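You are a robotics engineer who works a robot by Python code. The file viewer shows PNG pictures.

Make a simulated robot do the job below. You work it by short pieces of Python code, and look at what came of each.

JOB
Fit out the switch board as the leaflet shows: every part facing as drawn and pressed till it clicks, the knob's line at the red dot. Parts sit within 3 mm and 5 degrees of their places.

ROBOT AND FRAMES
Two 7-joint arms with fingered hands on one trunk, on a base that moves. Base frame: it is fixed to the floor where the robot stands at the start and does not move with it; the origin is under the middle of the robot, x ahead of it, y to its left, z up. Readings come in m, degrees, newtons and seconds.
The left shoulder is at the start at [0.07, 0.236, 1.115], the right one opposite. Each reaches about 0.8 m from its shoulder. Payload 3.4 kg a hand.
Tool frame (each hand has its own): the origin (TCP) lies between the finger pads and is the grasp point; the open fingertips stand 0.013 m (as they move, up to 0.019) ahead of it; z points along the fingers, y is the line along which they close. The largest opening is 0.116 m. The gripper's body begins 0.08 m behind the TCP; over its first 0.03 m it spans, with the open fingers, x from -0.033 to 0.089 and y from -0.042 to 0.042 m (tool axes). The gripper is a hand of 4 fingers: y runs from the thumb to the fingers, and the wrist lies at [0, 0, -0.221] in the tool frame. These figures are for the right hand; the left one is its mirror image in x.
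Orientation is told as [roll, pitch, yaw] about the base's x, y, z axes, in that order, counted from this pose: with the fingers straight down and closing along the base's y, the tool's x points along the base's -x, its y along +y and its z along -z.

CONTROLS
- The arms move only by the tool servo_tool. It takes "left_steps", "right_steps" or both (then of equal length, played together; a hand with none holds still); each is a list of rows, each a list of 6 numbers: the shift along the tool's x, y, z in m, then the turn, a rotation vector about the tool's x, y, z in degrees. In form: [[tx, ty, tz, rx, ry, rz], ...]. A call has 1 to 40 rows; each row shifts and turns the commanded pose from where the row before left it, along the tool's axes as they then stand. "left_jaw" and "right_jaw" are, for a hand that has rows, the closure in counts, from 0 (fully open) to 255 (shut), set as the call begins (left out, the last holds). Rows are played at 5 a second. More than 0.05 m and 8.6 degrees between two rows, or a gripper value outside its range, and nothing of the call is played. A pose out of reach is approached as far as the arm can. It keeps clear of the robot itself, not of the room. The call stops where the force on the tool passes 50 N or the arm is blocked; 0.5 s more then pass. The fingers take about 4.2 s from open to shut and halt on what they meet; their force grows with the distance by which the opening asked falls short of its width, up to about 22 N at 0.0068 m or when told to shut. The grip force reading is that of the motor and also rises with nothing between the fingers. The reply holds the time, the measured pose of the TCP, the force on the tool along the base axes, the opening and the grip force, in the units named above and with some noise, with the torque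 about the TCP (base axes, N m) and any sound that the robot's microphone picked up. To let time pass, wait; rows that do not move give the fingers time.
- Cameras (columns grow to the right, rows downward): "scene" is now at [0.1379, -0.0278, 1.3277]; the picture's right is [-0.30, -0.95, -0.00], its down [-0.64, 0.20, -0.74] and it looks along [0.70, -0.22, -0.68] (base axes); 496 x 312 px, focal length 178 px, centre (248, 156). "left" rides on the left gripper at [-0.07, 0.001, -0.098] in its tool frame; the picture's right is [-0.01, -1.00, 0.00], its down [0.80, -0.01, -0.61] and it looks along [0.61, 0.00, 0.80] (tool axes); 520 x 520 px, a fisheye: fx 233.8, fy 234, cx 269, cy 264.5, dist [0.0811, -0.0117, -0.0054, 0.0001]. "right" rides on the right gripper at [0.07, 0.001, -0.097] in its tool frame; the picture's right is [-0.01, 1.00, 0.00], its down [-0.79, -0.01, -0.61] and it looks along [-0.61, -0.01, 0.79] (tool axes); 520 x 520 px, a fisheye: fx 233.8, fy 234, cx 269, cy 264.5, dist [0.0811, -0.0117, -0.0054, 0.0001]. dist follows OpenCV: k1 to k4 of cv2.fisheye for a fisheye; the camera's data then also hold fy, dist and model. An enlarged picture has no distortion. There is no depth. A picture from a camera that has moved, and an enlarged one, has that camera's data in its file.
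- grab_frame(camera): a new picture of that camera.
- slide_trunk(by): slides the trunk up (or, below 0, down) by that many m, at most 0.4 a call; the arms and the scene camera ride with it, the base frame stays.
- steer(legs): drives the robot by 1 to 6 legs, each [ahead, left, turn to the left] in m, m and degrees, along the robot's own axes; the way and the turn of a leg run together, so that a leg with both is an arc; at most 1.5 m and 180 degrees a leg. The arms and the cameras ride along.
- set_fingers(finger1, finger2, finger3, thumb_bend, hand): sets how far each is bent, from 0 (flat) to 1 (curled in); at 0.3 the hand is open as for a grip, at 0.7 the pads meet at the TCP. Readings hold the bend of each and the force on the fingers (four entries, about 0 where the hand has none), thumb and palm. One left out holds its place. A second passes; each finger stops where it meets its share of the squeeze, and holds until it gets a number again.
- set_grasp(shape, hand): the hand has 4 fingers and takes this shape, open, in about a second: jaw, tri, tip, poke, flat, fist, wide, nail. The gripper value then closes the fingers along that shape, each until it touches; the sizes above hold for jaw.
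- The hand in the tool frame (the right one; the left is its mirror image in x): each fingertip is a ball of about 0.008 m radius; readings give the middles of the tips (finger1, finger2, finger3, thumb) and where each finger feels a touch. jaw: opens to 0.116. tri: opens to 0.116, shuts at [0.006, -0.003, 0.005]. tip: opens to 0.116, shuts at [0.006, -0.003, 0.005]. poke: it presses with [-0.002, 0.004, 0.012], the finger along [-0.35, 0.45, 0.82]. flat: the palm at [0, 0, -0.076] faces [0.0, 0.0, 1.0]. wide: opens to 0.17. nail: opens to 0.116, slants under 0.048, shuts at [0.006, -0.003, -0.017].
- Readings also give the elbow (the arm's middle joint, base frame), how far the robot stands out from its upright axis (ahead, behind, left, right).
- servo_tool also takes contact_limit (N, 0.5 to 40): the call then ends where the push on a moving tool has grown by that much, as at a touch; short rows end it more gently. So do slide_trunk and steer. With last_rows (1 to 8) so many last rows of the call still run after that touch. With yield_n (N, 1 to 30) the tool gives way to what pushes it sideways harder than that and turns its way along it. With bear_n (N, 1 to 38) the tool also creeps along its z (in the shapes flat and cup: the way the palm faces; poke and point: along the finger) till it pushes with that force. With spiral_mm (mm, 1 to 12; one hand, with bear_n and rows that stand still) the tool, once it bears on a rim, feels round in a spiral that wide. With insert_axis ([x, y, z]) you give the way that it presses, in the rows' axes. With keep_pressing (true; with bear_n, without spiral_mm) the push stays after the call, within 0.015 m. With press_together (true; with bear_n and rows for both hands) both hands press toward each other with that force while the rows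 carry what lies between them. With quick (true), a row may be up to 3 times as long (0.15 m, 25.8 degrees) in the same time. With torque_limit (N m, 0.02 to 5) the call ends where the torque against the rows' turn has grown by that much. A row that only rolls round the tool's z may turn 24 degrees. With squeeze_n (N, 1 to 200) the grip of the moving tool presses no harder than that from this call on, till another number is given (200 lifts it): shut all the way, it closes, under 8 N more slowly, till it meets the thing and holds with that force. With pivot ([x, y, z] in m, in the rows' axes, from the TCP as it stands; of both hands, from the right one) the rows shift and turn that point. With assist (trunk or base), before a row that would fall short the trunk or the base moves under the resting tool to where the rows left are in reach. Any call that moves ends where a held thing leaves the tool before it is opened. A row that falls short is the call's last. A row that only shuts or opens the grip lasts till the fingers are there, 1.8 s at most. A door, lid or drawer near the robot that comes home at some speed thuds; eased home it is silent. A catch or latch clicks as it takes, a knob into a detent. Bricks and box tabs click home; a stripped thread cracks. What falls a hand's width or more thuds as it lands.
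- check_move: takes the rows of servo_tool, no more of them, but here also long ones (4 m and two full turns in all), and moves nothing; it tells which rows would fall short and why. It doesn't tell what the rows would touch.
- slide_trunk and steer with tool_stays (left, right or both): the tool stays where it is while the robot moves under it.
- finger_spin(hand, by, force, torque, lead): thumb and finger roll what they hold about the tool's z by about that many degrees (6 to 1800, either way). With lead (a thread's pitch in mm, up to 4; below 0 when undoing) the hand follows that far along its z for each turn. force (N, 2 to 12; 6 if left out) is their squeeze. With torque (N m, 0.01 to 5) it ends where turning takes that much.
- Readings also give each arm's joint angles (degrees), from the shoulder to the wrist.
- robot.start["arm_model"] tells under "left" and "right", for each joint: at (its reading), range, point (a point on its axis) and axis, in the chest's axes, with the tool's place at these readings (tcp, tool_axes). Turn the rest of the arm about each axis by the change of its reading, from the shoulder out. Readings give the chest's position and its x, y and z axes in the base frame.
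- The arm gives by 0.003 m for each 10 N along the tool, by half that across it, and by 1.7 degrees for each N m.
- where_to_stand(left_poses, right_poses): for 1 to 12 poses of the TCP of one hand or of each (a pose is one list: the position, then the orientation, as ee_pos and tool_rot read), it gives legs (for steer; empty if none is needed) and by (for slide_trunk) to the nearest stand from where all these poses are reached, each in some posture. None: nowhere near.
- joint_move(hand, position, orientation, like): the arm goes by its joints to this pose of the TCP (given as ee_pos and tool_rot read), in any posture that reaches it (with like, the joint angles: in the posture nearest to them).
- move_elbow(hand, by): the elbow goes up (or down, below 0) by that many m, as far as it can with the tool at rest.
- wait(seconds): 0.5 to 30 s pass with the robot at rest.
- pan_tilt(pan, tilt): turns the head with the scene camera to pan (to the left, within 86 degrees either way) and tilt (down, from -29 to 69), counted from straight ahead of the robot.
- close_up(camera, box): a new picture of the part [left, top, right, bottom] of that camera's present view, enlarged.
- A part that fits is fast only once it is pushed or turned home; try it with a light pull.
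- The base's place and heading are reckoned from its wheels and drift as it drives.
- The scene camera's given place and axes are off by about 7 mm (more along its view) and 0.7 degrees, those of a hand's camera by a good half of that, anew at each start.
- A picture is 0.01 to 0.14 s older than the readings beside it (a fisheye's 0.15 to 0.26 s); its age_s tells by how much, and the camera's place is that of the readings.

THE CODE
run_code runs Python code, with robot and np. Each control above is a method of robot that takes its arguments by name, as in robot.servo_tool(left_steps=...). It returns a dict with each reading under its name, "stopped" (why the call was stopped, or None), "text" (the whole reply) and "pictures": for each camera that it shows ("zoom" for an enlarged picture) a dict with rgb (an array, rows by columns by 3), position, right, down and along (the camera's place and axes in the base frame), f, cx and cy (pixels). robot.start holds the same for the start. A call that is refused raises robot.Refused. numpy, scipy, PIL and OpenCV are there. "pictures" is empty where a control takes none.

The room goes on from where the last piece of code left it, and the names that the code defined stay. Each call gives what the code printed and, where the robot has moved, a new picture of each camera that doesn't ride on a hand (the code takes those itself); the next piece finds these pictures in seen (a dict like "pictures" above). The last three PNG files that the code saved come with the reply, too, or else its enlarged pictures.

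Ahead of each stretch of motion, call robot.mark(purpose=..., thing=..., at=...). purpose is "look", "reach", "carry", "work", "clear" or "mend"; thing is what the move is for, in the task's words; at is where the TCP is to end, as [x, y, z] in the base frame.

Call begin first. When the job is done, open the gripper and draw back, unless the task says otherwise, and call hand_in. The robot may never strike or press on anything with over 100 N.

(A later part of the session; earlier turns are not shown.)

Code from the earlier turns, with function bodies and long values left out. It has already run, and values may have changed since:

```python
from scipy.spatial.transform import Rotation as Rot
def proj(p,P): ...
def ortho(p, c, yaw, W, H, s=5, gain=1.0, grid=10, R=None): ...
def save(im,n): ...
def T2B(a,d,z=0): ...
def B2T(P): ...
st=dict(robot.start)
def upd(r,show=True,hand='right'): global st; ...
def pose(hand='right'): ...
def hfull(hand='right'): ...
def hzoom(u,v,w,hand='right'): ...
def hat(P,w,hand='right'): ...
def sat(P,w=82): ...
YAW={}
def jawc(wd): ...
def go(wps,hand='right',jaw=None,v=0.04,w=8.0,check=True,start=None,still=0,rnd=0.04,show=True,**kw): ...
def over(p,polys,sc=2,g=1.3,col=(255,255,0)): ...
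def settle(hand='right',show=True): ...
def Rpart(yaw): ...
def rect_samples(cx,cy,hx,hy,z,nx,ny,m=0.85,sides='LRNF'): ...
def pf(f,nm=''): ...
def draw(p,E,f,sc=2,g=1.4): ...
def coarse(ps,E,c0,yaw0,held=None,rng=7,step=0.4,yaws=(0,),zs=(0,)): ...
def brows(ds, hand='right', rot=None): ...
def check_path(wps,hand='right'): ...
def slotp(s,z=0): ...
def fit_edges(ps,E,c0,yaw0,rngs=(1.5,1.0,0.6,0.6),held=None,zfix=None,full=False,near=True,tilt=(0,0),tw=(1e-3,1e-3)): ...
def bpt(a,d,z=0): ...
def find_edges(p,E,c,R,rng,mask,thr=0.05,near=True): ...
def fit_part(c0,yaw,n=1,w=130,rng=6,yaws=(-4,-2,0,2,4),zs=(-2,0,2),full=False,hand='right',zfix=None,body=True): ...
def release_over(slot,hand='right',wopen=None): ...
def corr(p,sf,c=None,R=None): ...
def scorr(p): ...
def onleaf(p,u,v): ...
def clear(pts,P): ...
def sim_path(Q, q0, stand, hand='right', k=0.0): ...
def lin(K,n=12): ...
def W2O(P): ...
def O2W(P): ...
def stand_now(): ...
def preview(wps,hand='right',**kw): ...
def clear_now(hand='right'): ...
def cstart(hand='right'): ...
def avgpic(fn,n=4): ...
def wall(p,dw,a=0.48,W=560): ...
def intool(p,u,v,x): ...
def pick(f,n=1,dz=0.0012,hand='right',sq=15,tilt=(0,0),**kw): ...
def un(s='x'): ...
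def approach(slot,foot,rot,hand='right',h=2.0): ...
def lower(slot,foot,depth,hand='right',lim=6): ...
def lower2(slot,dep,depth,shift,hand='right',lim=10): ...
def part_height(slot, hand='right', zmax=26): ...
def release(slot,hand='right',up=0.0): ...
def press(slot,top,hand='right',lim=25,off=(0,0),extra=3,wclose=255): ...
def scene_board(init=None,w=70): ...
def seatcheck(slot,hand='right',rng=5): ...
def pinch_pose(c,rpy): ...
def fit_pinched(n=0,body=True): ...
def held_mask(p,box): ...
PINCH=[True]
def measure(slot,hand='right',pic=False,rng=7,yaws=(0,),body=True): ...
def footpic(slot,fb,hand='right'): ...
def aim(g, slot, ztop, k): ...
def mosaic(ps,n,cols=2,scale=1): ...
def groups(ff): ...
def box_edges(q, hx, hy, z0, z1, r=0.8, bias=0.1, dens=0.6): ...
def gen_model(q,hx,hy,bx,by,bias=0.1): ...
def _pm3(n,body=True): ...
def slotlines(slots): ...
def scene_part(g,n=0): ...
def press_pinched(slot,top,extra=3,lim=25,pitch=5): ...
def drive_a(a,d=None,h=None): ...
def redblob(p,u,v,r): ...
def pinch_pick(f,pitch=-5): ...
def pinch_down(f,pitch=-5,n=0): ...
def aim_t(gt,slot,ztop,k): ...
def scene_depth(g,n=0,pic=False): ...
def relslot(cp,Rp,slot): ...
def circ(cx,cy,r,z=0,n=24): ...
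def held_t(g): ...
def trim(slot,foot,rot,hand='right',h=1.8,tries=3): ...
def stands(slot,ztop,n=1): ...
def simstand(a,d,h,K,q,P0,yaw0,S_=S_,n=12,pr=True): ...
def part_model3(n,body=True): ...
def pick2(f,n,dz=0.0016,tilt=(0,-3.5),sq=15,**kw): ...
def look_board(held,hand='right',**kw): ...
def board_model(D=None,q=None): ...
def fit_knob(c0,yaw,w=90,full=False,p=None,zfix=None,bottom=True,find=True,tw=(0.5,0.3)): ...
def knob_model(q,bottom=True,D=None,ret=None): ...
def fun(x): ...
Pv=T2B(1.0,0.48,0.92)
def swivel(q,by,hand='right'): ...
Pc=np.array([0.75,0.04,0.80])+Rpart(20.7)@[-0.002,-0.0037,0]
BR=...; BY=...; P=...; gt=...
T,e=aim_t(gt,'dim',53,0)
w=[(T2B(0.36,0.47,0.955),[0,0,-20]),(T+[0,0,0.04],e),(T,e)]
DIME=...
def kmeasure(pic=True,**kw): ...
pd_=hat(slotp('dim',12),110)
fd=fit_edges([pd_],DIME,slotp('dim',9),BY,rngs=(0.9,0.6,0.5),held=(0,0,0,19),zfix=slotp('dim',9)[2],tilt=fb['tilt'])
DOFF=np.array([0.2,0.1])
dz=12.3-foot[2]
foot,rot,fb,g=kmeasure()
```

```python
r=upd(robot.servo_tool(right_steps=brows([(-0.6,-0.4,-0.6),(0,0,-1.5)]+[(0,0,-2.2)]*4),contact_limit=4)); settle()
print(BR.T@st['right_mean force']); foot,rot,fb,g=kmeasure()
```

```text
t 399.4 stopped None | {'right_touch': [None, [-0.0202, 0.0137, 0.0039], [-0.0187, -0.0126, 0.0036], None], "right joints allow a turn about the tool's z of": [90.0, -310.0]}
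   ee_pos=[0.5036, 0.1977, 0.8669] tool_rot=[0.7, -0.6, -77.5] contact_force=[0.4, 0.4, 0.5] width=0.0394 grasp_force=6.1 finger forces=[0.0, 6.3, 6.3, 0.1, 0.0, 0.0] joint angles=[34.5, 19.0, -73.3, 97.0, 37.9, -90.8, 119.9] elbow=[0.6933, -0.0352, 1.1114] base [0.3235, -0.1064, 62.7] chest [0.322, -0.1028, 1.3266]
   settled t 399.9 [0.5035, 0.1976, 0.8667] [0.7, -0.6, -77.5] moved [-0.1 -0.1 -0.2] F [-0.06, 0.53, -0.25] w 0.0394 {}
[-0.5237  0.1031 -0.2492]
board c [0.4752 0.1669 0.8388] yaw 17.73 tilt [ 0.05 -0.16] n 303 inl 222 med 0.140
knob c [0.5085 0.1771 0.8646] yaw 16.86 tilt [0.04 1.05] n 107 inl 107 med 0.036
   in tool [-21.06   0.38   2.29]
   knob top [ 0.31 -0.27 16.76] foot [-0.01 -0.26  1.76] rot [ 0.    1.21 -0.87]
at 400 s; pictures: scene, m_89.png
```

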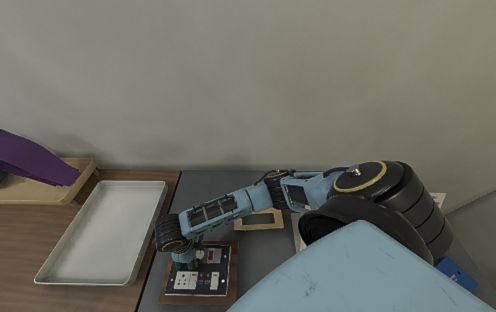

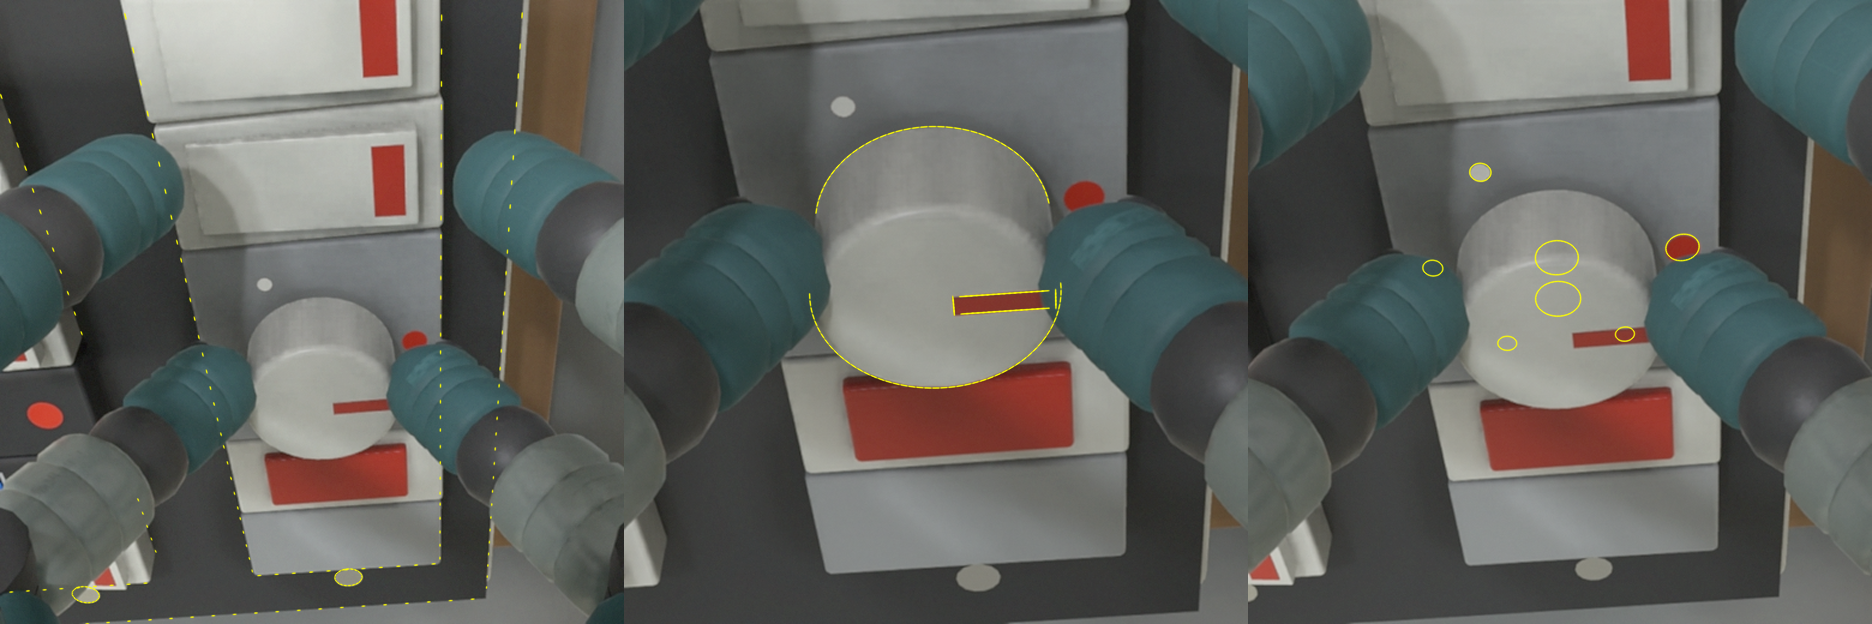

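```python
robot.mark(purpose='work',thing='knob: press till it clicks',at=[float(x) for x in pose()[0]-[0,0,0.004]])
r=upd(robot.servo_tool(right_steps=brows([(0,0,-1.5)]+[(0,0,-1.7)]*5),contact_limit=15)); settle()
print(BR.T@st['right_mean force'],st['right_fingertips']); foot,rot,fb,g=kmeasure()
```

```text
t 401.5 stopped None | {'right_touch': [None, [-0.0185, 0.0148, 0.0056], [-0.0191, -0.0129, 0.005], None], "right joints allow a turn about the tool's z of": [90.0, -310.0], 'heard': 'snap'}
   ee_pos=[0.5046, 0.1995, 0.8614] tool_rot=[0.6, -0.8, -77.5] contact_force=[-1.0, -0.7, 11.3] width=0.0394 grasp_force=9.3 finger forces=[0.0, 8.5, 10.0, 0.0, 0.1, 0.1] joint angles=[34.3, 18.4, -73.3, 95.0, 37.7, -89.8, 119.2] elbow=[0.6903, -0.036, 1.1116] base [0.3235, -0.1064, 62.7] chest [0.3206, -0.1033, 1.3278]
   settled t 402.0 [0.5047, 0.1995, 0.8614] [0.6, -0.8, -77.5] moved [0.1 0.  0. ] F [-1.32, -0.6, 10.63] w 0.0394 {}
[ 0.1994 -1.431  10.6307] [[0.0187, 0.0268, 0.0059], [-0.0188, 0.0187, 0.0042], [-0.0192, -0.0178, 0.0031], [0.0192, -0.0273, 0.0043]]
board c [0.4767 0.1672 0.8403] yaw 17.80 tilt [ 0.17 -0.2 ] n 252 inl 189 med 0.108
knob c [0.5127 0.1602 0.8394] yaw 1.32 tilt [-0.08  0.04] n 40 inl 30 med 0.135
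   in tool [-39.79  -0.96  22.54]
   knob top [ 17.5   -2.97 -10.06] foot [ 17.44  -3.03 -25.06] rot [ -0.27   0.22 -16.48]
at 402 s; pictures: scene, m_90.png
```

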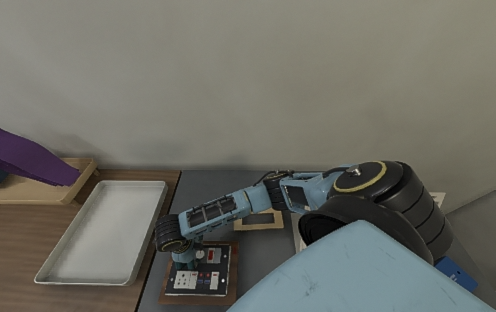

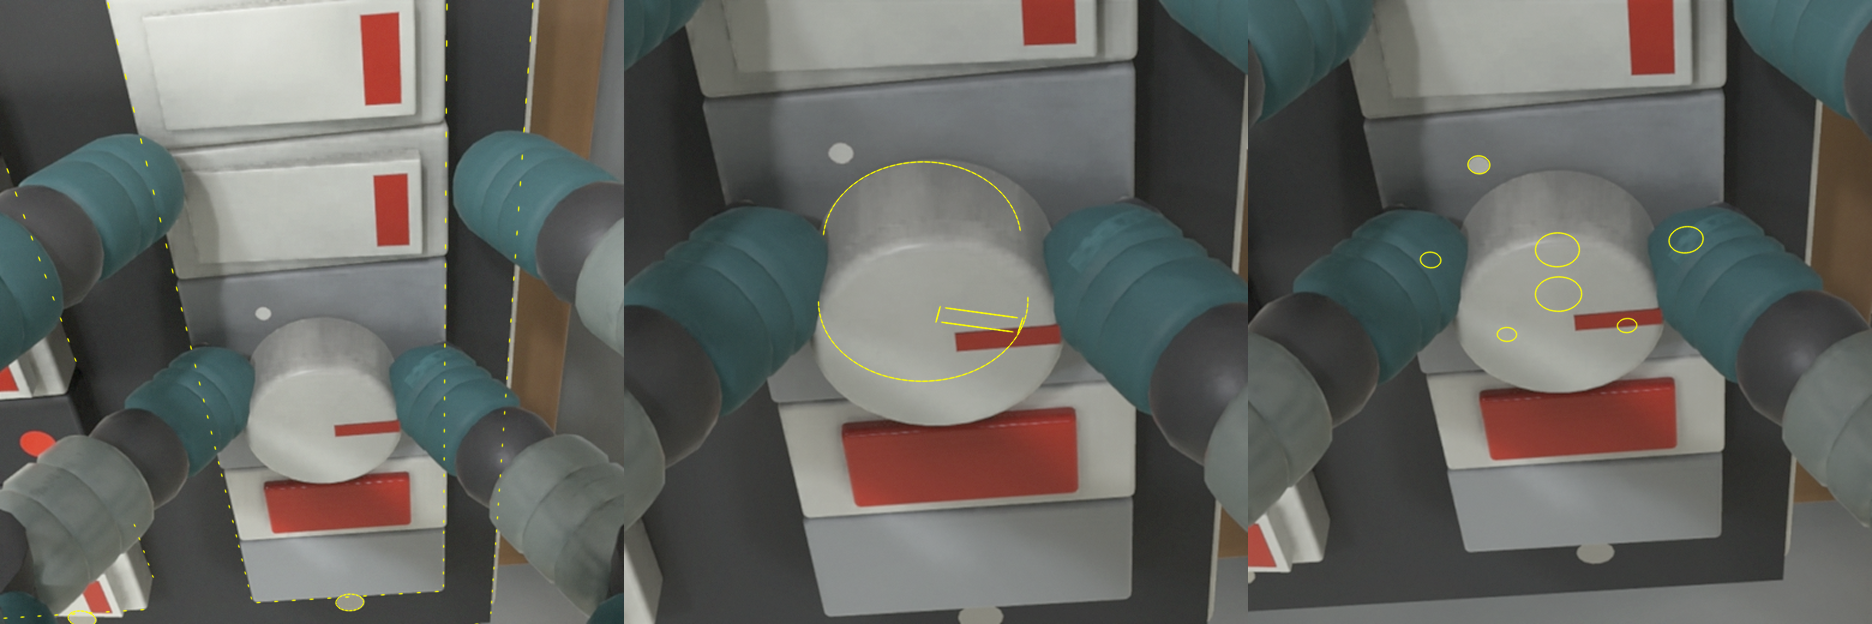

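```python
def kseat(pic=True):
    V,fb=look_board((0,0,-4,19) if PINCH[0] else None); g=fit_knob(slotp('dim',24.5),BY,w=110,full=True)
    o=slotp('dim',9)+BR@np.r_[DOFF,0]/1000; top=BR.T@(g['c']-o)*1000; rot=Rot.from_matrix(BR.T@g['R']).as_rotvec(degrees=True); print('   knob top',top.round(2),'rot',rot.round(2))
    if pic: save(draw(g['p'],g['E'],g,1.2,1.1),un('k'))
    return top,rot
kseat(False)
r=upd(robot.servo_tool(right_steps=brows([(0,-0.3,1.8)]*4))); settle()
print(BR.T@st['right_mean force']); kseat()
```

```text
board c [0.4766 0.1672 0.8403] yaw 17.79 tilt [ 0.16 -0.23] n 249 inl 184 med 0.101
knob c [0.51   0.178  0.8639] yaw 17.87 tilt [-0.03 -0.4 ] n 109 inl 108 med 0.035
   in tool [-22.21   0.55  -2.19]
   knob top [-0.14  0.02 14.47] rot [-0.19 -0.17  0.08]
t 403.2 stopped None | {'right_touch': [None, [-0.0196, 0.0143, 0.0044], [-0.0191, -0.0119, 0.0035], None], "right joints allow a turn about the tool's z of": [90.0, -310.0]}
   ee_pos=[0.5026, 0.1977, 0.8635] tool_rot=[0.7, -0.5, -77.3] contact_force=[0.8, 2.0, -1.2] width=0.0394 grasp_force=6.4 finger forces=[0.0, 7.6, 5.6, 0.0, 0.1, 0.0] joint angles=[35.2, 18.9, -74.5, 96.3, 38.4, -89.8, 120.4] elbow=[0.6938, -0.0345, 1.1141] base [0.3236, -0.1064, 62.7] chest [0.3219, -0.1016, 1.3271]
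   settled t 403.7 [0.5025, 0.1976, 0.8636] [0.7, -0.4, -77.3] moved [-0.1 -0.1  0.1] F [1.51, 2.76, -1.27] w 0.0394 {}
[-2.1717  2.2776 -1.2677]
board c [0.4751 0.166  0.8396] yaw 17.86 tilt [ 0.15 -0.09] n 277 inl 214 med 0.102
knob c [0.5085 0.1768 0.8633] yaw 17.85 tilt [-0.03 -0.09] n 108 inl 107 med 0.034
   in tool [-21.61   1.23   0.48]
   knob top [-0.15  0.04 14.55] rot [-0.18 -0.01 -0.01]
at 404 s; pictures: scene, k_91.png
```

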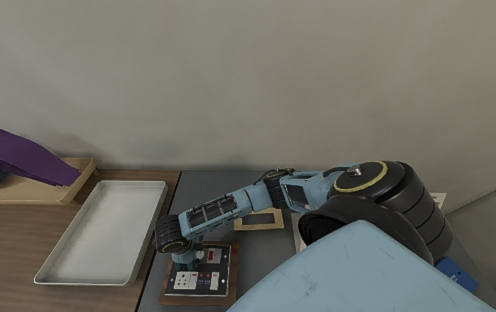

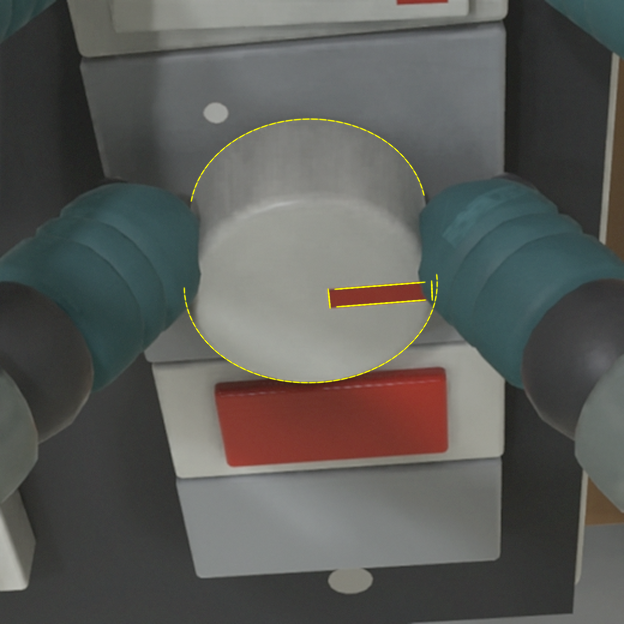

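```python
P,R=pose()
robot.mark(purpose='clear',thing='knob',at=[float(x) for x in P+[0,0,0.065]])
upd(robot.servo_tool(right_steps=[[0]*6],right_jaw=jawc(0.040),squeeze_n=200)); PINCH[0]=False
if max(st['right_finger forces'])<1.5:
    go([(P+[0,0,0.065],[0,0,-75])],start=cstart(),v=0.025)
    robot.mark(purpose='reach',thing='cover',at=[float(x) for x in Pc])
    upd(robot.set_grasp(shape='wide',hand='right')); print(st['right_fingertips'],st['right_bend'])
    upd(robot.move_elbow(hand='right',by=0.09)); settle(); clear_now()
    kseat(False); H6=hfull(); mosaic([H6['rgb'],hat(slotp('dim',12),130)['rgb']],un('h'))
    w=[(Pc+[0,0,0.12],[0,0,-68.7]),(Pc+[0,0,0.04],[0,0,-68.7]),(Pc-[0,0,0.015],[0,0,-68.7])]
    preview(w); print(check_path(w))
```

```text
t 404.5 stopped None | {'left_mean force': [0.11, -0.24, 0.06], 'right_mean force': [0.76, 1.7, -0.73], "right joints allow a turn about the tool's z of": [90.0, -310.0]}
   ee_pos=[0.5024, 0.196, 0.8649] tool_rot=[0.7, -0.5, -77.3] contact_force=[-0.1, 1.5, -0.1] width=0.0359 grasp_force=0.1 finger forces=[0.0, 0.1, 0.0, 0.0, 0.0, 0.1] joint angles=[35.2, 18.9, -74.4, 96.3, 38.4, -89.9, 120.4] elbow=[0.6917, -0.0372, 1.1111] base [0.3235, -0.1065, 62.7] chest [0.3219, -0.1027, 1.3279]
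t 406.0 stopped None | {"right joints allow a turn about the tool's z of": [90.0, -310.0]}
   ee_pos=[0.5033, 0.1977, 0.9272] tool_rot=[-0.2, 0.1, -75.1] contact_force=[-0.2, 0.7, -0.7] width=0.0403 grasp_force=0.1 finger forces=[0.0, 0.1, 0.1, 0.1, 0.0, 0.0] joint angles=[37.9, 20.7, -70.2, 106.0, 42.9, -98.5, 120.5] elbow=[0.7091, -0.031, 1.1212] base [0.3235, -0.1064, 62.7] chest [0.322, -0.1025, 1.3279]
   rows 5 err mm [ 0.8  0.1 -1.4]
t 406.9 stopped None | {}
   ee_pos=[0.5032, 0.1977, 0.9275] tool_rot=[-0.2, 0.0, -75.1] contact_force=[-0.1, -0.6, 0.3] width=0.17 grasp_force=0.0 finger forces=[0.0, 0.0, 0.1, 0.1, 0.1, 0.1] joint angles=[38.0, 20.6, -70.1, 105.9, 43.0, -98.5, 120.4] elbow=[0.7091, -0.031, 1.1212] base [0.3235, -0.1064, 62.7] chest [0.322, -0.1026, 1.3279]
[[0.0192, 0.0915, -0.0105], [-0.019, 0.0914, -0.0111], [-0.0189, -0.0918, -0.0106], [0.0188, -0.093, -0.0132]] [0.0, 0.0, 0.0, 0.0]
t 408.3 stopped None | {}
   ee_pos=[0.5019, 0.1972, 0.9273] tool_rot=[0.1, 0.0, -75.1] contact_force=[-0.8, -0.5, 0.9] width=0.1701 grasp_force=0.1 finger forces=[0.1, 0.0, 0.0, 0.0, 0.0, 0.0] joint angles=[66.8, 23.0, -99.3, 106.0, 63.9, -79.0, 135.1] elbow=[0.7449, 0.0238, 1.2189] base [0.3235, -0.1064, 62.7] chest [0.3222, -0.1024, 1.3284]
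   settled t 408.8 [0.5019, 0.1969, 0.9269] [0.1, 0.0, -75.1] moved [ 0.  -0.3 -0.4] F [0.0, 0.11, 0.41] w 0.1701 {}
   elbow [0.3884 0.3569 1.2216] clear [0.159 0.15  0.16  0.321] tcp [0.1556 0.1728 0.9269]
board c [0.4752 0.166  0.8385] yaw 17.77 tilt [ 0.38 -0.11] n 479 inl 371 med 0.136
knob c [0.5085 0.1767 0.8623] yaw 18.14 tilt [0.06 0.06] n 128 inl 128 med 0.021
   in tool [-21.23   1.07  64.55]
   knob top [-0.16  0.01 14.6 ] rot [-0.32  0.17  0.38]
   preview q [  57.   62. -113.  100.   56.  -44.   97.] elbow [0.5749 0.3813 1.2356] min clear [0.136 0.126 0.043 0.095] err 0.0 rows 13
(3, 'every row is in reach\nright fingertips at the last pose, as now bent (base frame): [[0.828, 0.094, 0.8], [0.842, 0.059, 0.8], [0.665, -0.011, 0.8], [0.651, 0.025, 0.8]]')
at 409 s; pictures: scene, h_92.png
```

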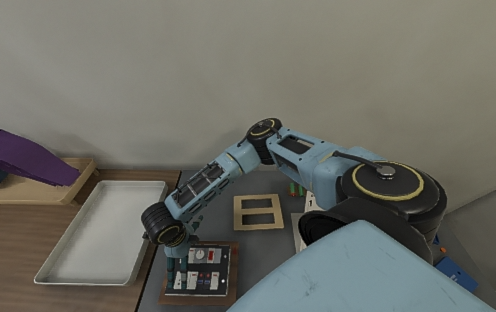

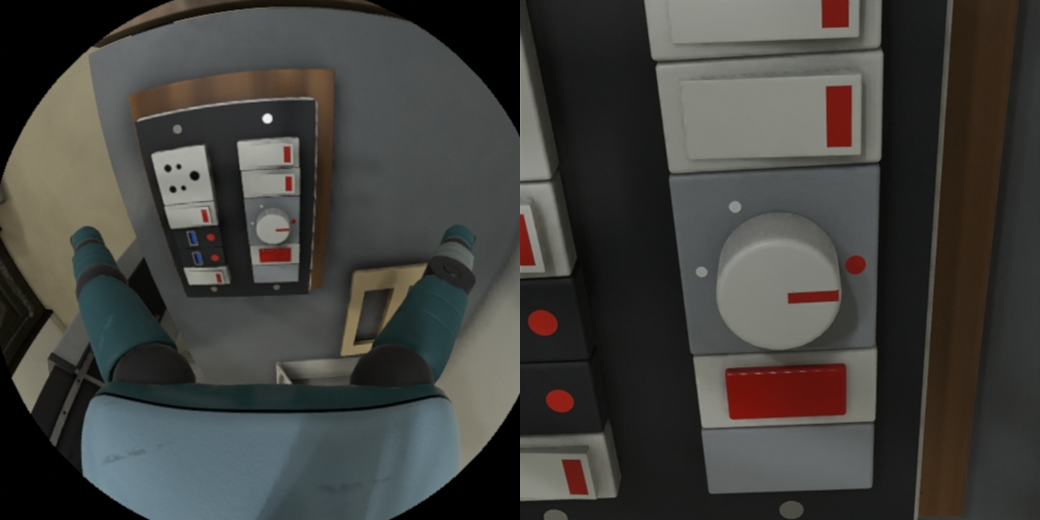

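```python
CD=dict(hx=102.,hy=77.,wx=68.8,wy=23.1,T=8.,r=1.5)
def cover_model(q,D=None,outer=True):
    D=D or CD; E=[]
    for row in(-1,1):
        for e,e0 in zip(rect_samples(0,row*35,D['wx'],D['wy'],0,30,12,0.92),rect_samples(0,row*35,68.8,23.1,0,30,12,0.92)):
            sep=((e0[:3]-q)@e0[3:6])*8/(q[2]+8)
            if sep<=0 or sep>1.0: E.append(e)
            if sep>1.0:
                b=e.copy(); b[2]=-D['T']; t=e0[:2]+(q[:2]-e0[:2])*8/(q[2]+8)
                if abs(t[0])<67.5 and abs(t[1]-row*35)<22: E.append(b)
    if outer:
        r=D['r']
        for e in rect_samples(0,0,D['hx']-r,D['hy']-r,-r,36,26,0.92):
            n=e[3:6].copy()
            if (q-n*[102,77,0])@n<0:
                nn=np.cross(e[6:9],q-e[:3]); nn/=np.linalg.norm(nn); nn*=np.sign(nn@n); e[:3]+=nn*r; v=q-e[:3]; e[:3]+=v*(-0.5-e[2])/v[2]; E.append(e)
    return np.array(E)
def fit_cover(ps,c0,yaw,rng=6,yaws=(-1,0,1),zs=(-4,-2,0,2,4),tw=(0.1,0.1),rngs=(1.5,1,0.7,0.6)):
    E=cover_model(Rpart(yaw).T@(np.array(ps[0]['position'])-c0)*1000); c,y=coarse(ps,E[E[:,2]>-1],c0,yaw,rng=rng,step=0.5,yaws=yaws,zs=zs) if rng else (c0,yaw)
    f=fit_edges(ps,E,c,y,rngs=rngs,full=True,tw=tw); pf(f,'cover'); P,R=pose(); f['intool']=R.T@(f['c']-P)*1000; print('   in tool',f['intool'].round(2)); return f
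ps=[scorr(sat(Pc+[0.015,-0.005,0],70))]; fc=fit_cover(ps,Pc,21.4,rng=10,tw=(1,1)); FCS=fc
c=np.r_[fc['c'][:2]+[0.0003,0.0027],0.80]; yc=fc['yaw']+0.2-90
P,R=pose()
go([(c+[0,0,0.125],[0,0,yc]),(c+[0,0,0.045],[0,0,yc])],start=cstart(),rnd=0.07); settle(); clear_now()
def cviews(): return [hzoom(u,v,w) for u,v,w in((270,150,150),(270,270,150),(170,150,150),(370,150,150),(170,265,140),(370,265,140))]
ps=cviews(); fc=fit_cover(ps,c,yc+90); FC1=fc
mosaic([draw(p,fc['E'],fc,1.2) for p in ps],un('c'),3); save(hfull()['rgb'],un('h'))
```

```text
cover c [0.7445 0.0398 0.8043] yaw 21.49 tilt [-0.04 -0.11] n 292 inl 292 med 0.084
   in tool [-214.17  193.89  122.98]
t 411.9 stopped None | {"right joints allow a turn about the tool's z of": [80.0, -270.0]}
   ee_pos=[0.7458, 0.0426, 0.8446] tool_rot=[-0.2, -0.3, -68.4] contact_force=[0.7, 0.6, 0.3] width=0.1701 grasp_force=0.1 finger forces=[0.1, 0.0, 0.0, 0.0, 0.0, 0.1] joint angles=[62.5, 69.9, -110.8, 111.7, 58.7, -52.5, 95.5] elbow=[0.832, -0.176, 1.2644] base [0.3235, -0.1064, 62.7] chest [0.322, -0.1035, 1.328]
   rows 11 err mm [ 1.   0.1 -0.4]
   settled t 412.4 [0.7458, 0.0431, 0.8445] [-0.2, -0.2, -68.3] moved [ 0.   0.5 -0.1] F [0.09, 0.04, 0.17] w 0.1701 {}
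   elbow [0.6046 0.3805 1.2646] clear [0.163 0.153 0.069 0.098] tcp [0.3723 0.363  0.8445]
cover c [0.7443 0.0449 0.7994] yaw 21.67 tilt [0.21 0.01] n 558 inl 550 med 0.036
   in tool [ 2.33 -0.54 45.11]
at 412 s; pictures: scene, c_93.png, h_94.png
```

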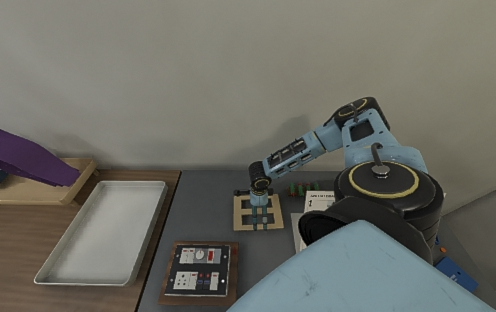

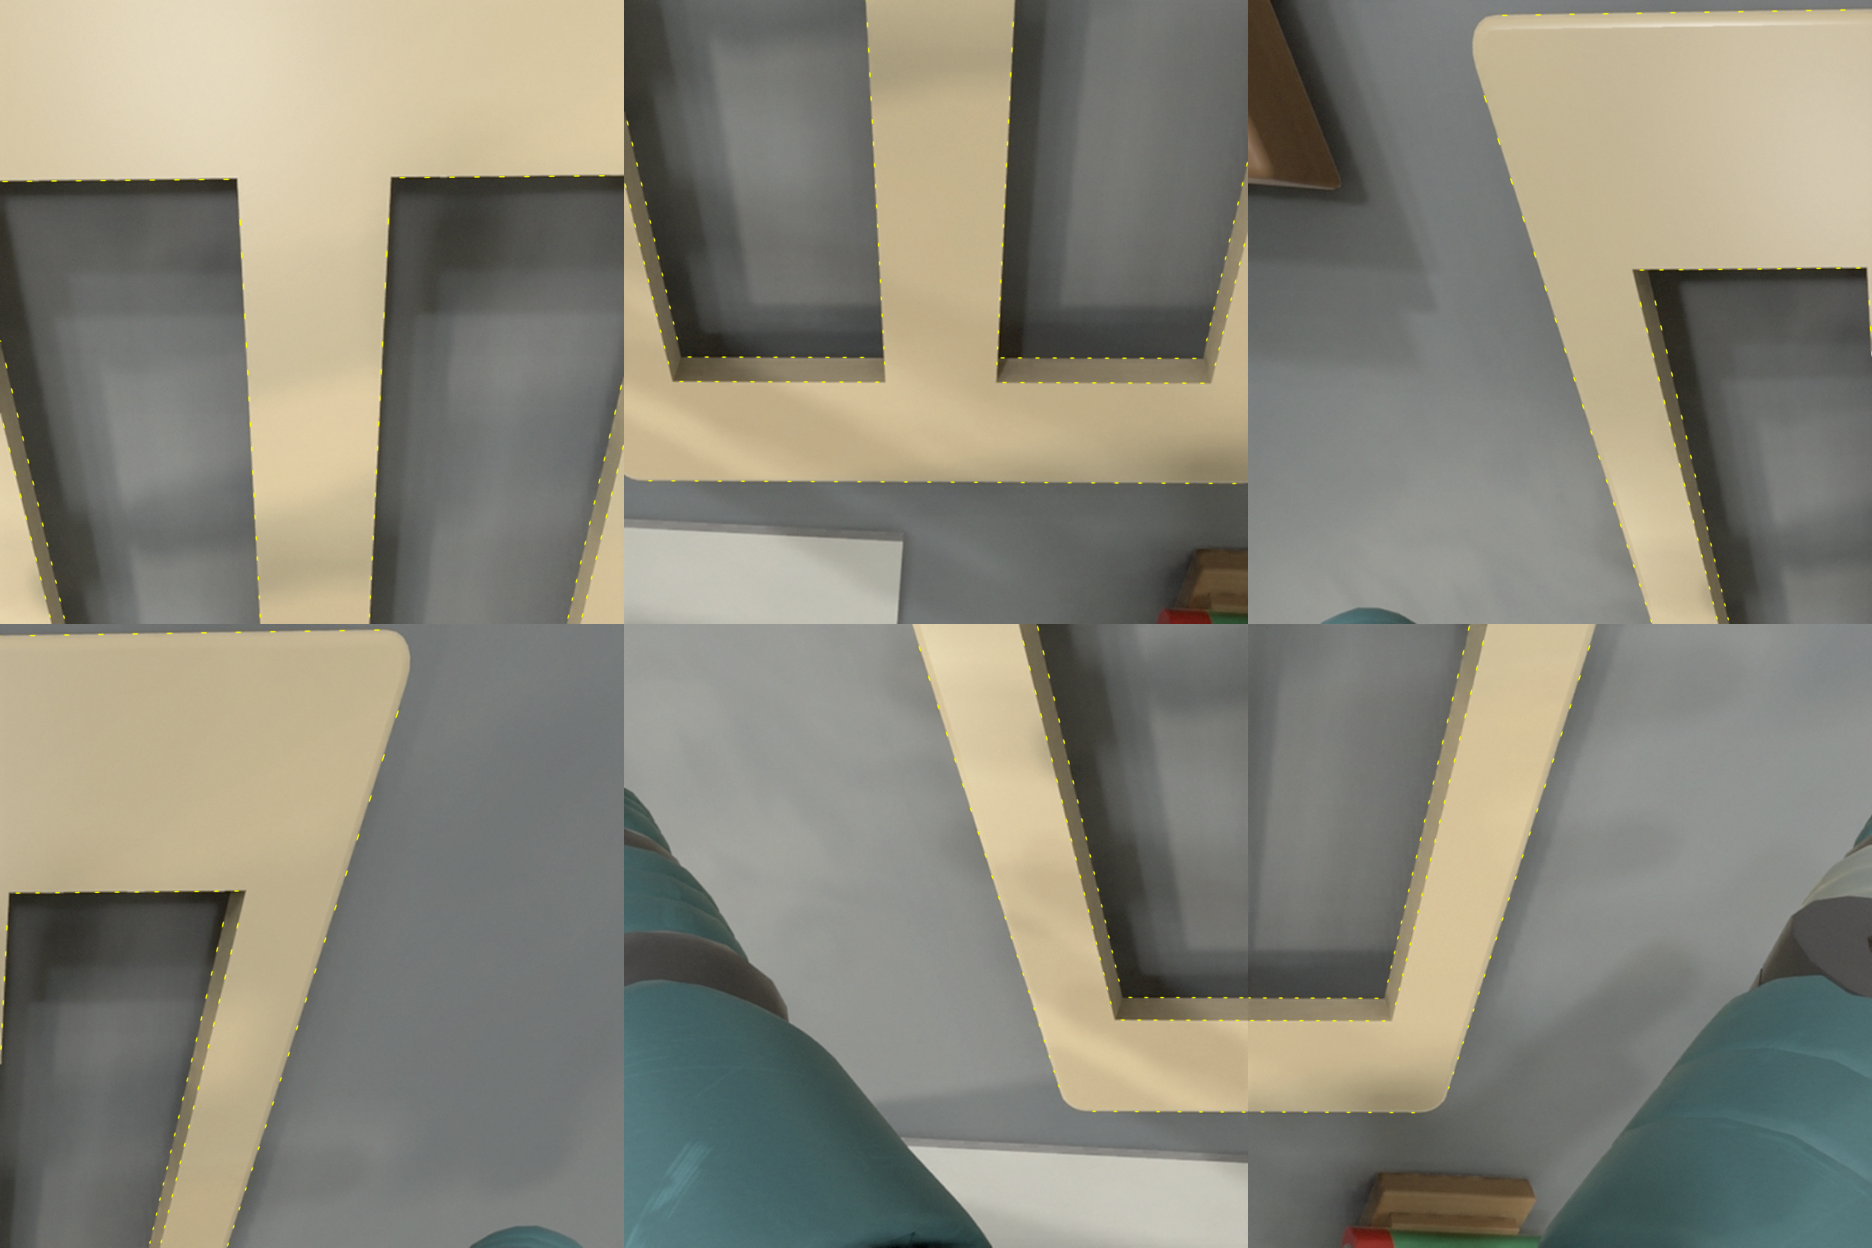

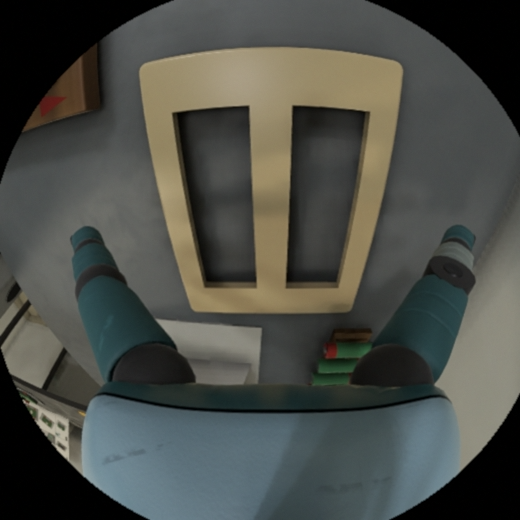

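```python
def fingerview(x=0.019,s=6):
    P,R=pose(); ims=[]
    for sg,u in((-1,125),(1,412)):
        p=hzoom(u,290,210); Rv=np.c_[R[:,1],-R[:,2],R[:,0]]
        ims.append(ortho(p,P+R@[x,sg*0.07,-0.03],0,100,110,s=s,grid=10,R=Rv,gain=1.2))
    return ims
mosaic(fingerview(),un('f'))
```

```text
at 412 s; pictures: f_95.png
```

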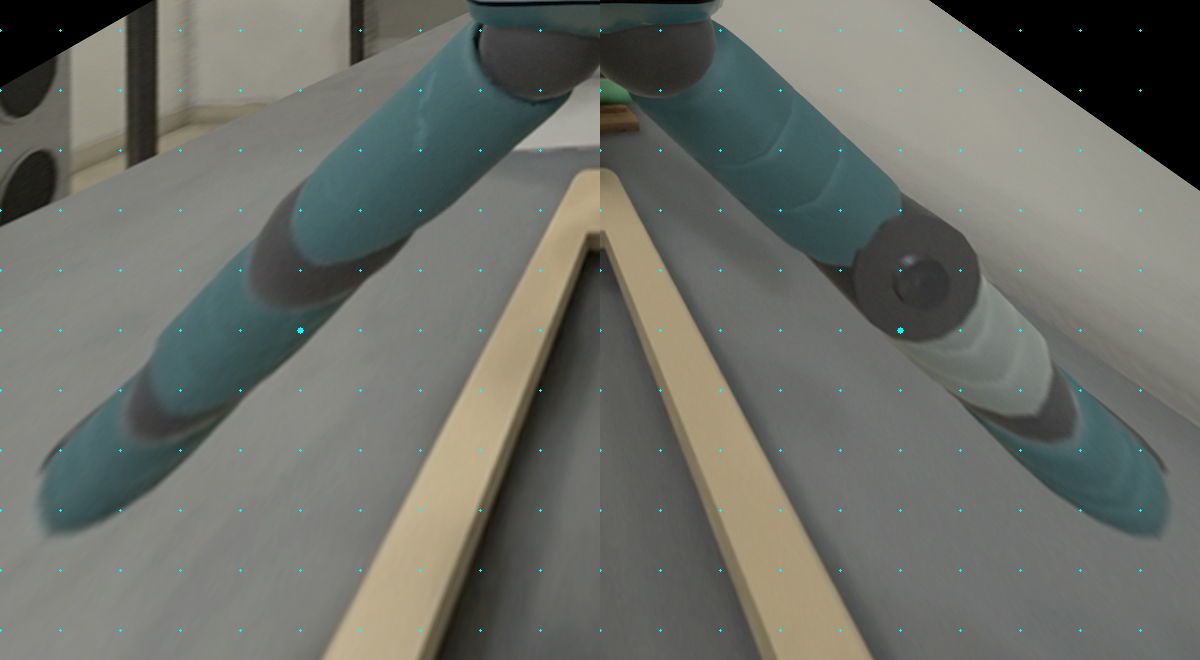

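```python
Rc=Rpart(fc['yaw']); Tg=fc['c']+Rc@[0,-0.03255,0.002]; rp=[1.15,0,fc['yaw']-90]
robot.mark(purpose='reach',thing='cover',at=[float(x) for x in Tg])
preview([(Tg+[0,0,0.024],rp),(Tg,rp)])
go([(Tg+[0,0,0.024],rp)],start=cstart(),jaw=102,v=0.015,w=4); settle(); print(st['right_fingertips'],st['right_bend'])
ps=cviews(); fc=fit_cover(ps,fc['c'],fc['yaw'],rng=4,yaws=(0,),zs=(-2,0,2)); clear_now()
mosaic(fingerview()+[hfull()['rgb']],un('f'),3)
```

```text
preview q [  56.   63. -113.  108.   49.  -49.  106.] elbow [0.583  0.3796 1.2376] min clear [0.137 0.127 0.039 0.096] err 0.0 rows 4
t 414.1 stopped None | {"right joints allow a turn about the tool's z of": [70.0, -290.0]}
   ee_pos=[0.7137, 0.0343, 0.8253] tool_rot=[0.9, 0.0, -68.3] contact_force=[0.4, -0.5, 0.2] width=0.1038 grasp_force=0.1 finger forces=[0.0, 0.0, 0.1, 0.0, 0.1, 0.1] joint angles=[58.1, 66.5, -111.7, 113.2, 49.7, -51.9, 105.2] elbow=[0.8276, -0.1651, 1.2486] base [0.3235, -0.1064, 62.7] chest [0.3218, -0.1037, 1.328]
   rows 5 err mm [-0.4  1.5 -0.1]
   settled t 414.6 [0.7137, 0.034, 0.8253] [0.9, 0.0, -68.3] moved [ 0.  -0.3  0. ] F [0.22, -0.01, 0.39] w 0.1024 {}
[[0.0195, 0.0591, 0.0048], [-0.0193, 0.0588, 0.0052], [-0.0198, -0.0593, 0.0052], [0.0197, -0.059, 0.005]] [0.35, 0.35, 0.35, 0.35]
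cover c [0.7442 0.0439 0.8007] yaw 21.65 tilt [ 0.23 -0.12] n 564 inl 554 med 0.040
   in tool [-2.06 31.61 25.07]
   elbow [0.595  0.3795 1.2492] clear [0.148 0.138 0.05  0.097] tcp [0.3719 0.3296 0.8253]
at 415 s; pictures: scene, f_96.png
```

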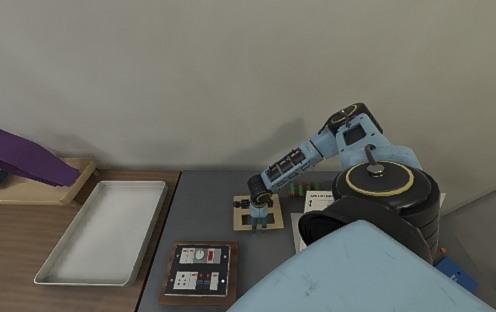

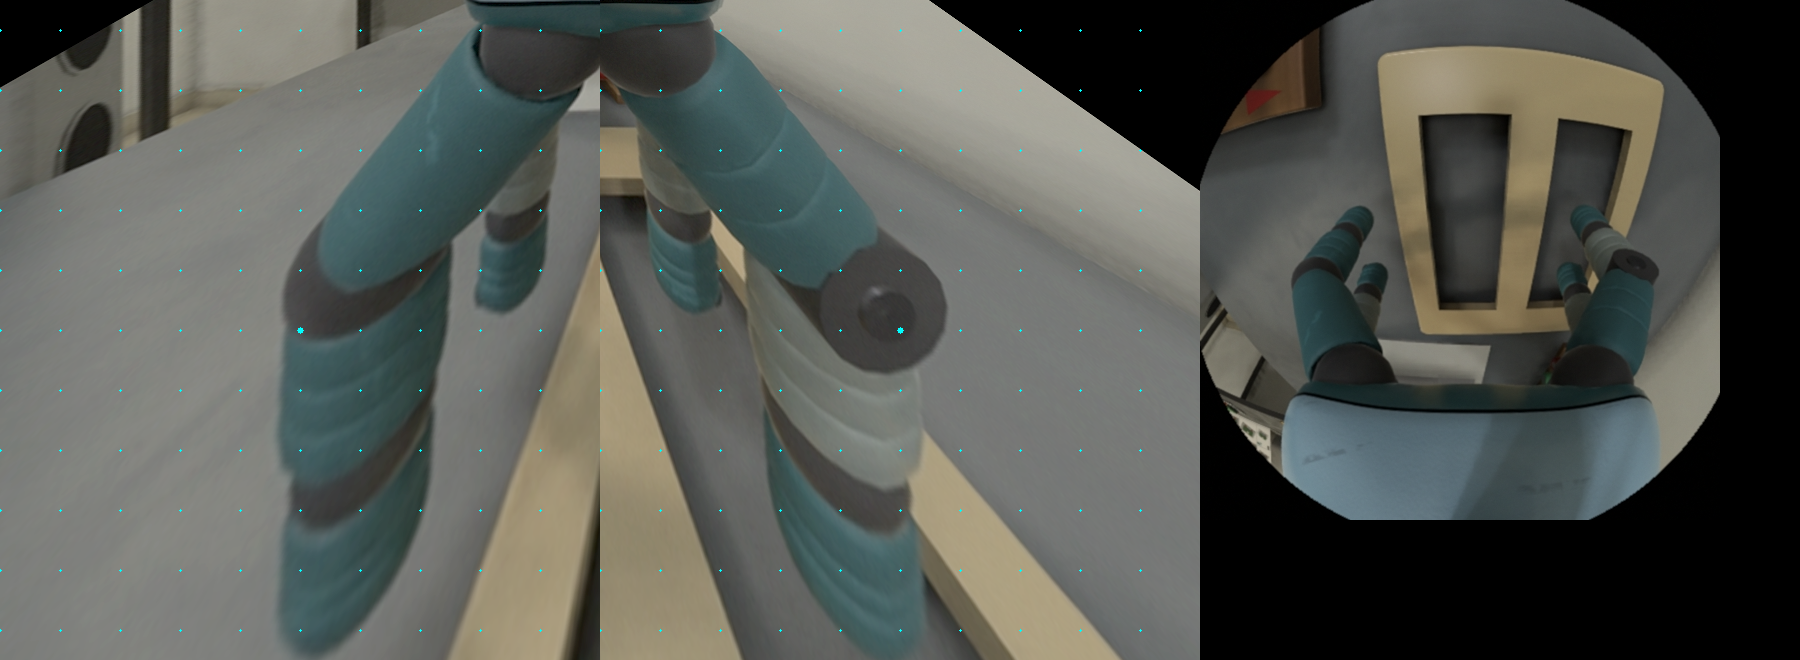

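```python
tgt=np.array([0,32.55,2.6]); d=(fc['intool']-tgt)/1000
r=upd(robot.servo_tool(right_steps=[[d[0],d[1],d[2]*0.3,0,0,0],[0,0,d[2]*0.45,0,0,0],[0,0,d[2]*0.25,0,0,0]])); settle(); clear_now()
def cviews(): return [hzoom(u,v,w) for u,v,w in((290,140,150),(290,290,150),(180,140,150),(410,150,150),(190,290,130),(400,280,140))]
ps=cviews(); fc=fit_cover(ps,fc['c'],fc['yaw'],rng=4,yaws=(0,),zs=(-2,0,2)); o=fc['intool']-tgt
if abs(o[0])<2 and abs(o[1])<2.5 and -1.2<o[2]<0.7:
    r=upd(robot.servo_tool(right_steps=[[0]*6],right_jaw=255,squeeze_n=14)); print(st['right_fingertips'])
    ps=cviews(); fc=fit_cover(ps,fc['c'],fc['yaw'],rng=4,yaws=(-1,0,1),zs=(-2,0,2))
mosaic([draw(p,fc['E'],fc,1.0) for p in ps],un('c'),3)
```

```text
t 415.6 stopped None | {"right joints allow a turn about the tool's z of": [70.0, -290.0]}
   ee_pos=[0.7133, 0.0321, 0.8033] tool_rot=[0.9, 0.0, -68.3] contact_force=[-0.2, 0.7, 0.1] width=0.1024 grasp_force=0.1 finger forces=[0.0, 0.0, 0.0, 0.0, 0.0, 0.1] joint angles=[55.4, 63.8, -111.9, 109.2, 48.2, -49.4, 106.1] elbow=[0.8243, -0.1608, 1.2375] base [0.3235, -0.1064, 62.7] chest [0.3218, -0.1038, 1.328]
   settled t 416.1 [0.7134, 0.0324, 0.8032] [0.9, 0.0, -68.3] moved [ 0.1  0.3 -0.1] F [-0.07, -0.1, 0.39] w 0.1024 {}
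   elbow [0.5865 0.3785 1.2379] clear [0.137 0.127 0.039 0.095] tcp [0.3734 0.3289 0.8032]
cover c [0.7446 0.0441 0.8005] yaw 21.64 tilt [ 0.24 -0.08] n 501 inl 482 med 0.046
   in tool [-0.62 33.23  3.19]
t 417.7 stopped None | {'left_mean force': [-0.03, 0.38, 0.17], 'right_mean force': [0.12, -0.01, -0.11], 'right_touch': [[0.0197, 0.0455, 0.0043], [-0.0193, 0.0452, 0.0041], [-0.0194, -0.0437, 0.0058], [0.0178, -0.0427, 0.0046]], "right joints allow a turn about the tool's z of": [70.0, -290.0]}
   ee_pos=[0.7135, 0.0322, 0.8031] tool_rot=[0.9, 0.0, -68.3] contact_force=[0.7, 0.4, -0.5] width=0.083 grasp_force=13.9 finger forces=[12.4, 12.3, 11.7, 0.1, 13.3, 0.1] joint angles=[55.4, 63.8, -111.9, 109.2, 48.2, -49.4, 106.1] elbow=[0.8248, -0.1585, 1.2388] base [0.3235, -0.1064, 62.7] chest [0.3218, -0.1037, 1.328]
[[0.019, 0.051, 0.005], [-0.0191, 0.0504, 0.0052], [-0.0186, -0.0492, 0.0048], [0.0187, -0.0482, 0.0047]]
cover c [0.745  0.044  0.8004] yaw 21.46 tilt [ 0.25 -0.1 ] n 471 inl 452 med 0.040
   in tool [-0.66 33.65  3.21]
at 418 s; pictures: scene, c_97.png
```

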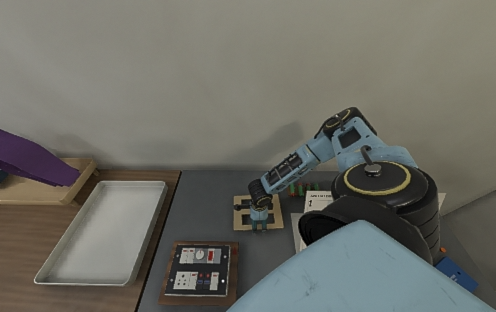

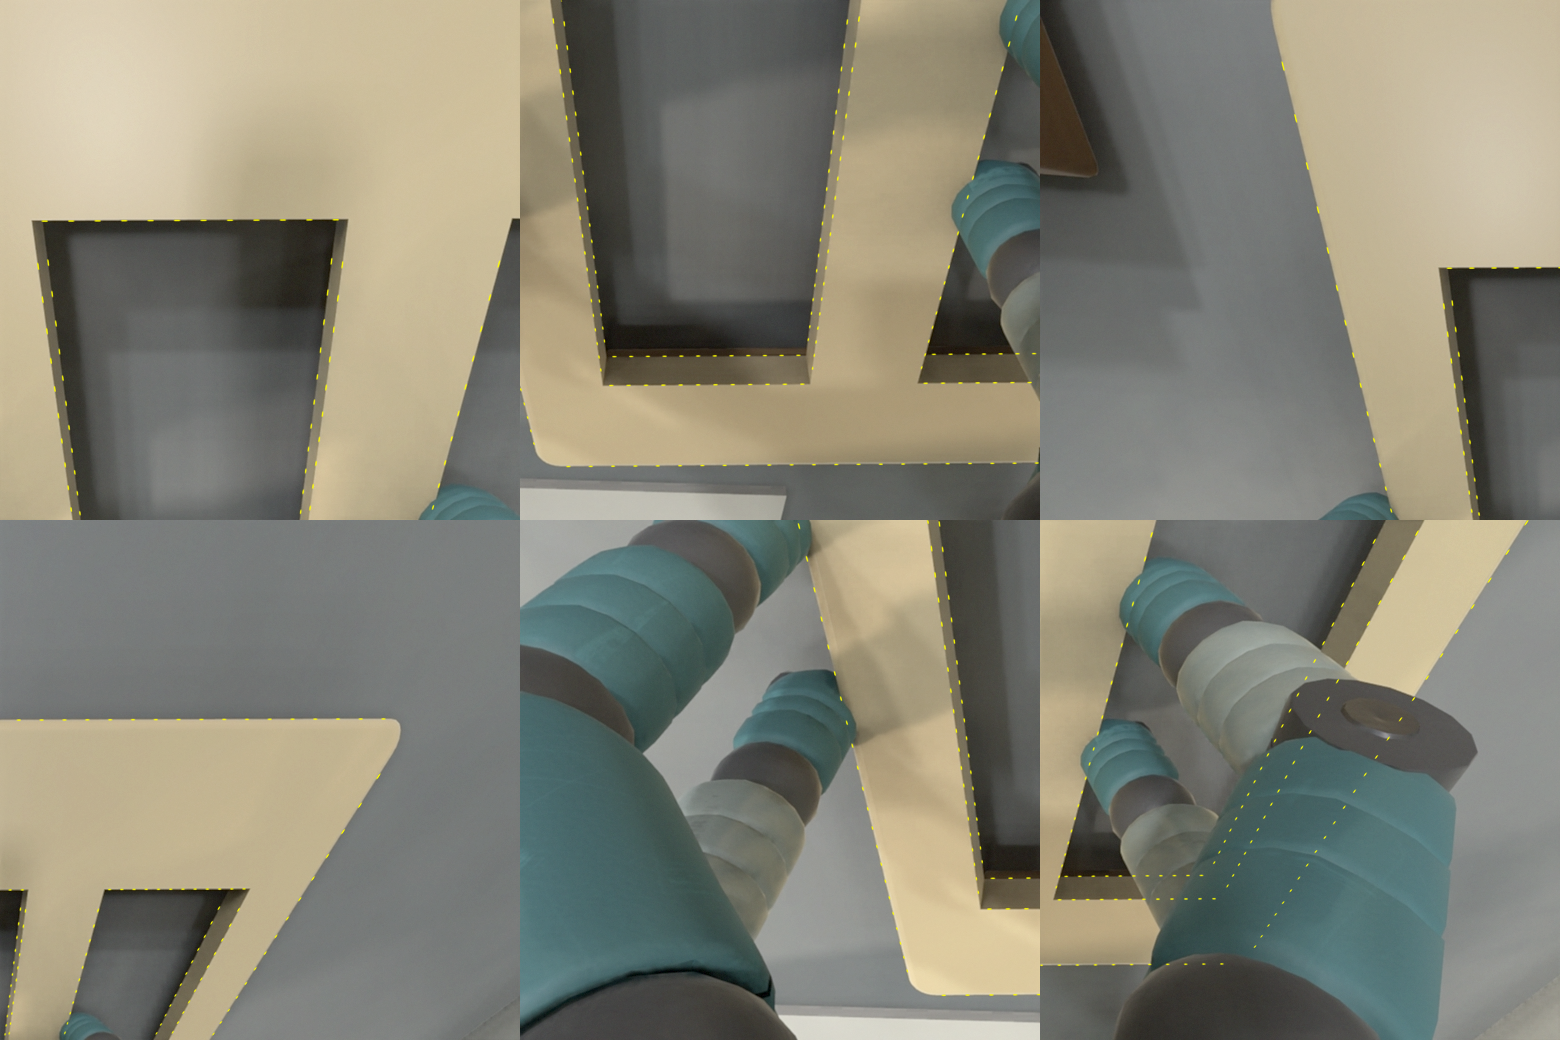

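```python
robot.mark(purpose='carry',thing='cover',at=[float(x) for x in bpt(0,-33,20)])
r=upd(robot.servo_tool(right_steps=[[0,0,-0.003,0,0,0],[0,0,-0.006,0,0,0],[0,0,-0.004,0,0,0]]))
fc2=fit_cover(cviews(),fc['c']+[0,0,0.013],fc['yaw'],rng=3,yaws=(0,),zs=(-3,-1.5,0,1.5)); settle()
fc=fit_cover(cviews(),fc2['c'],fc2['yaw'],rng=0); gc=held_t(fc)
sp,sf=scene_board()
```

```text
t 418.8 stopped None | {'right_touch': [[0.0188, 0.0463, 0.0038], [-0.0191, 0.0462, 0.0049], [-0.0188, -0.0434, 0.0052], [0.018, -0.0435, 0.0057]], "right joints allow a turn about the tool's z of": [70.0, -290.0]}
   ee_pos=[0.7152, 0.0313, 0.8165] tool_rot=[0.9, 0.0, -68.3] contact_force=[-0.1, -0.2, -1.3] width=0.083 grasp_force=14.5 finger forces=[12.6, 12.4, 11.7, 0.0, 13.3, 0.1] joint angles=[56.4, 65.7, -111.3, 111.8, 48.8, -50.9, 105.5] elbow=[0.8238, -0.165, 1.2421] base [0.3235, -0.1064, 62.7] chest [0.3219, -0.1038, 1.328]
cover c [0.7468 0.0433 0.8138] yaw 21.45 tilt [0.25 0.04] n 427 inl 408 med 0.041
   in tool [-0.56 33.77  3.24]
   settled t 419.3 [0.7152, 0.0313, 0.8167] [0.9, 0.0, -68.3] moved [0.  0.  0.2] F [0.08, -0.01, -0.34] w 0.083 {}
cover c [0.7469 0.0432 0.814 ] yaw 21.45 tilt [0.26 0.08] n 452 inl 434 med 0.047
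   in tool [-0.67 33.77  3.25]
scene c [0.4752 0.1637 0.8404] yaw 17.57 tilt [ 0.13 -0.85] n 674 inl 390 med 0.193
at 419 s; pictures: scene, 1718_zoom.png, 1720_zoom.png, 1722_zoom.png
```

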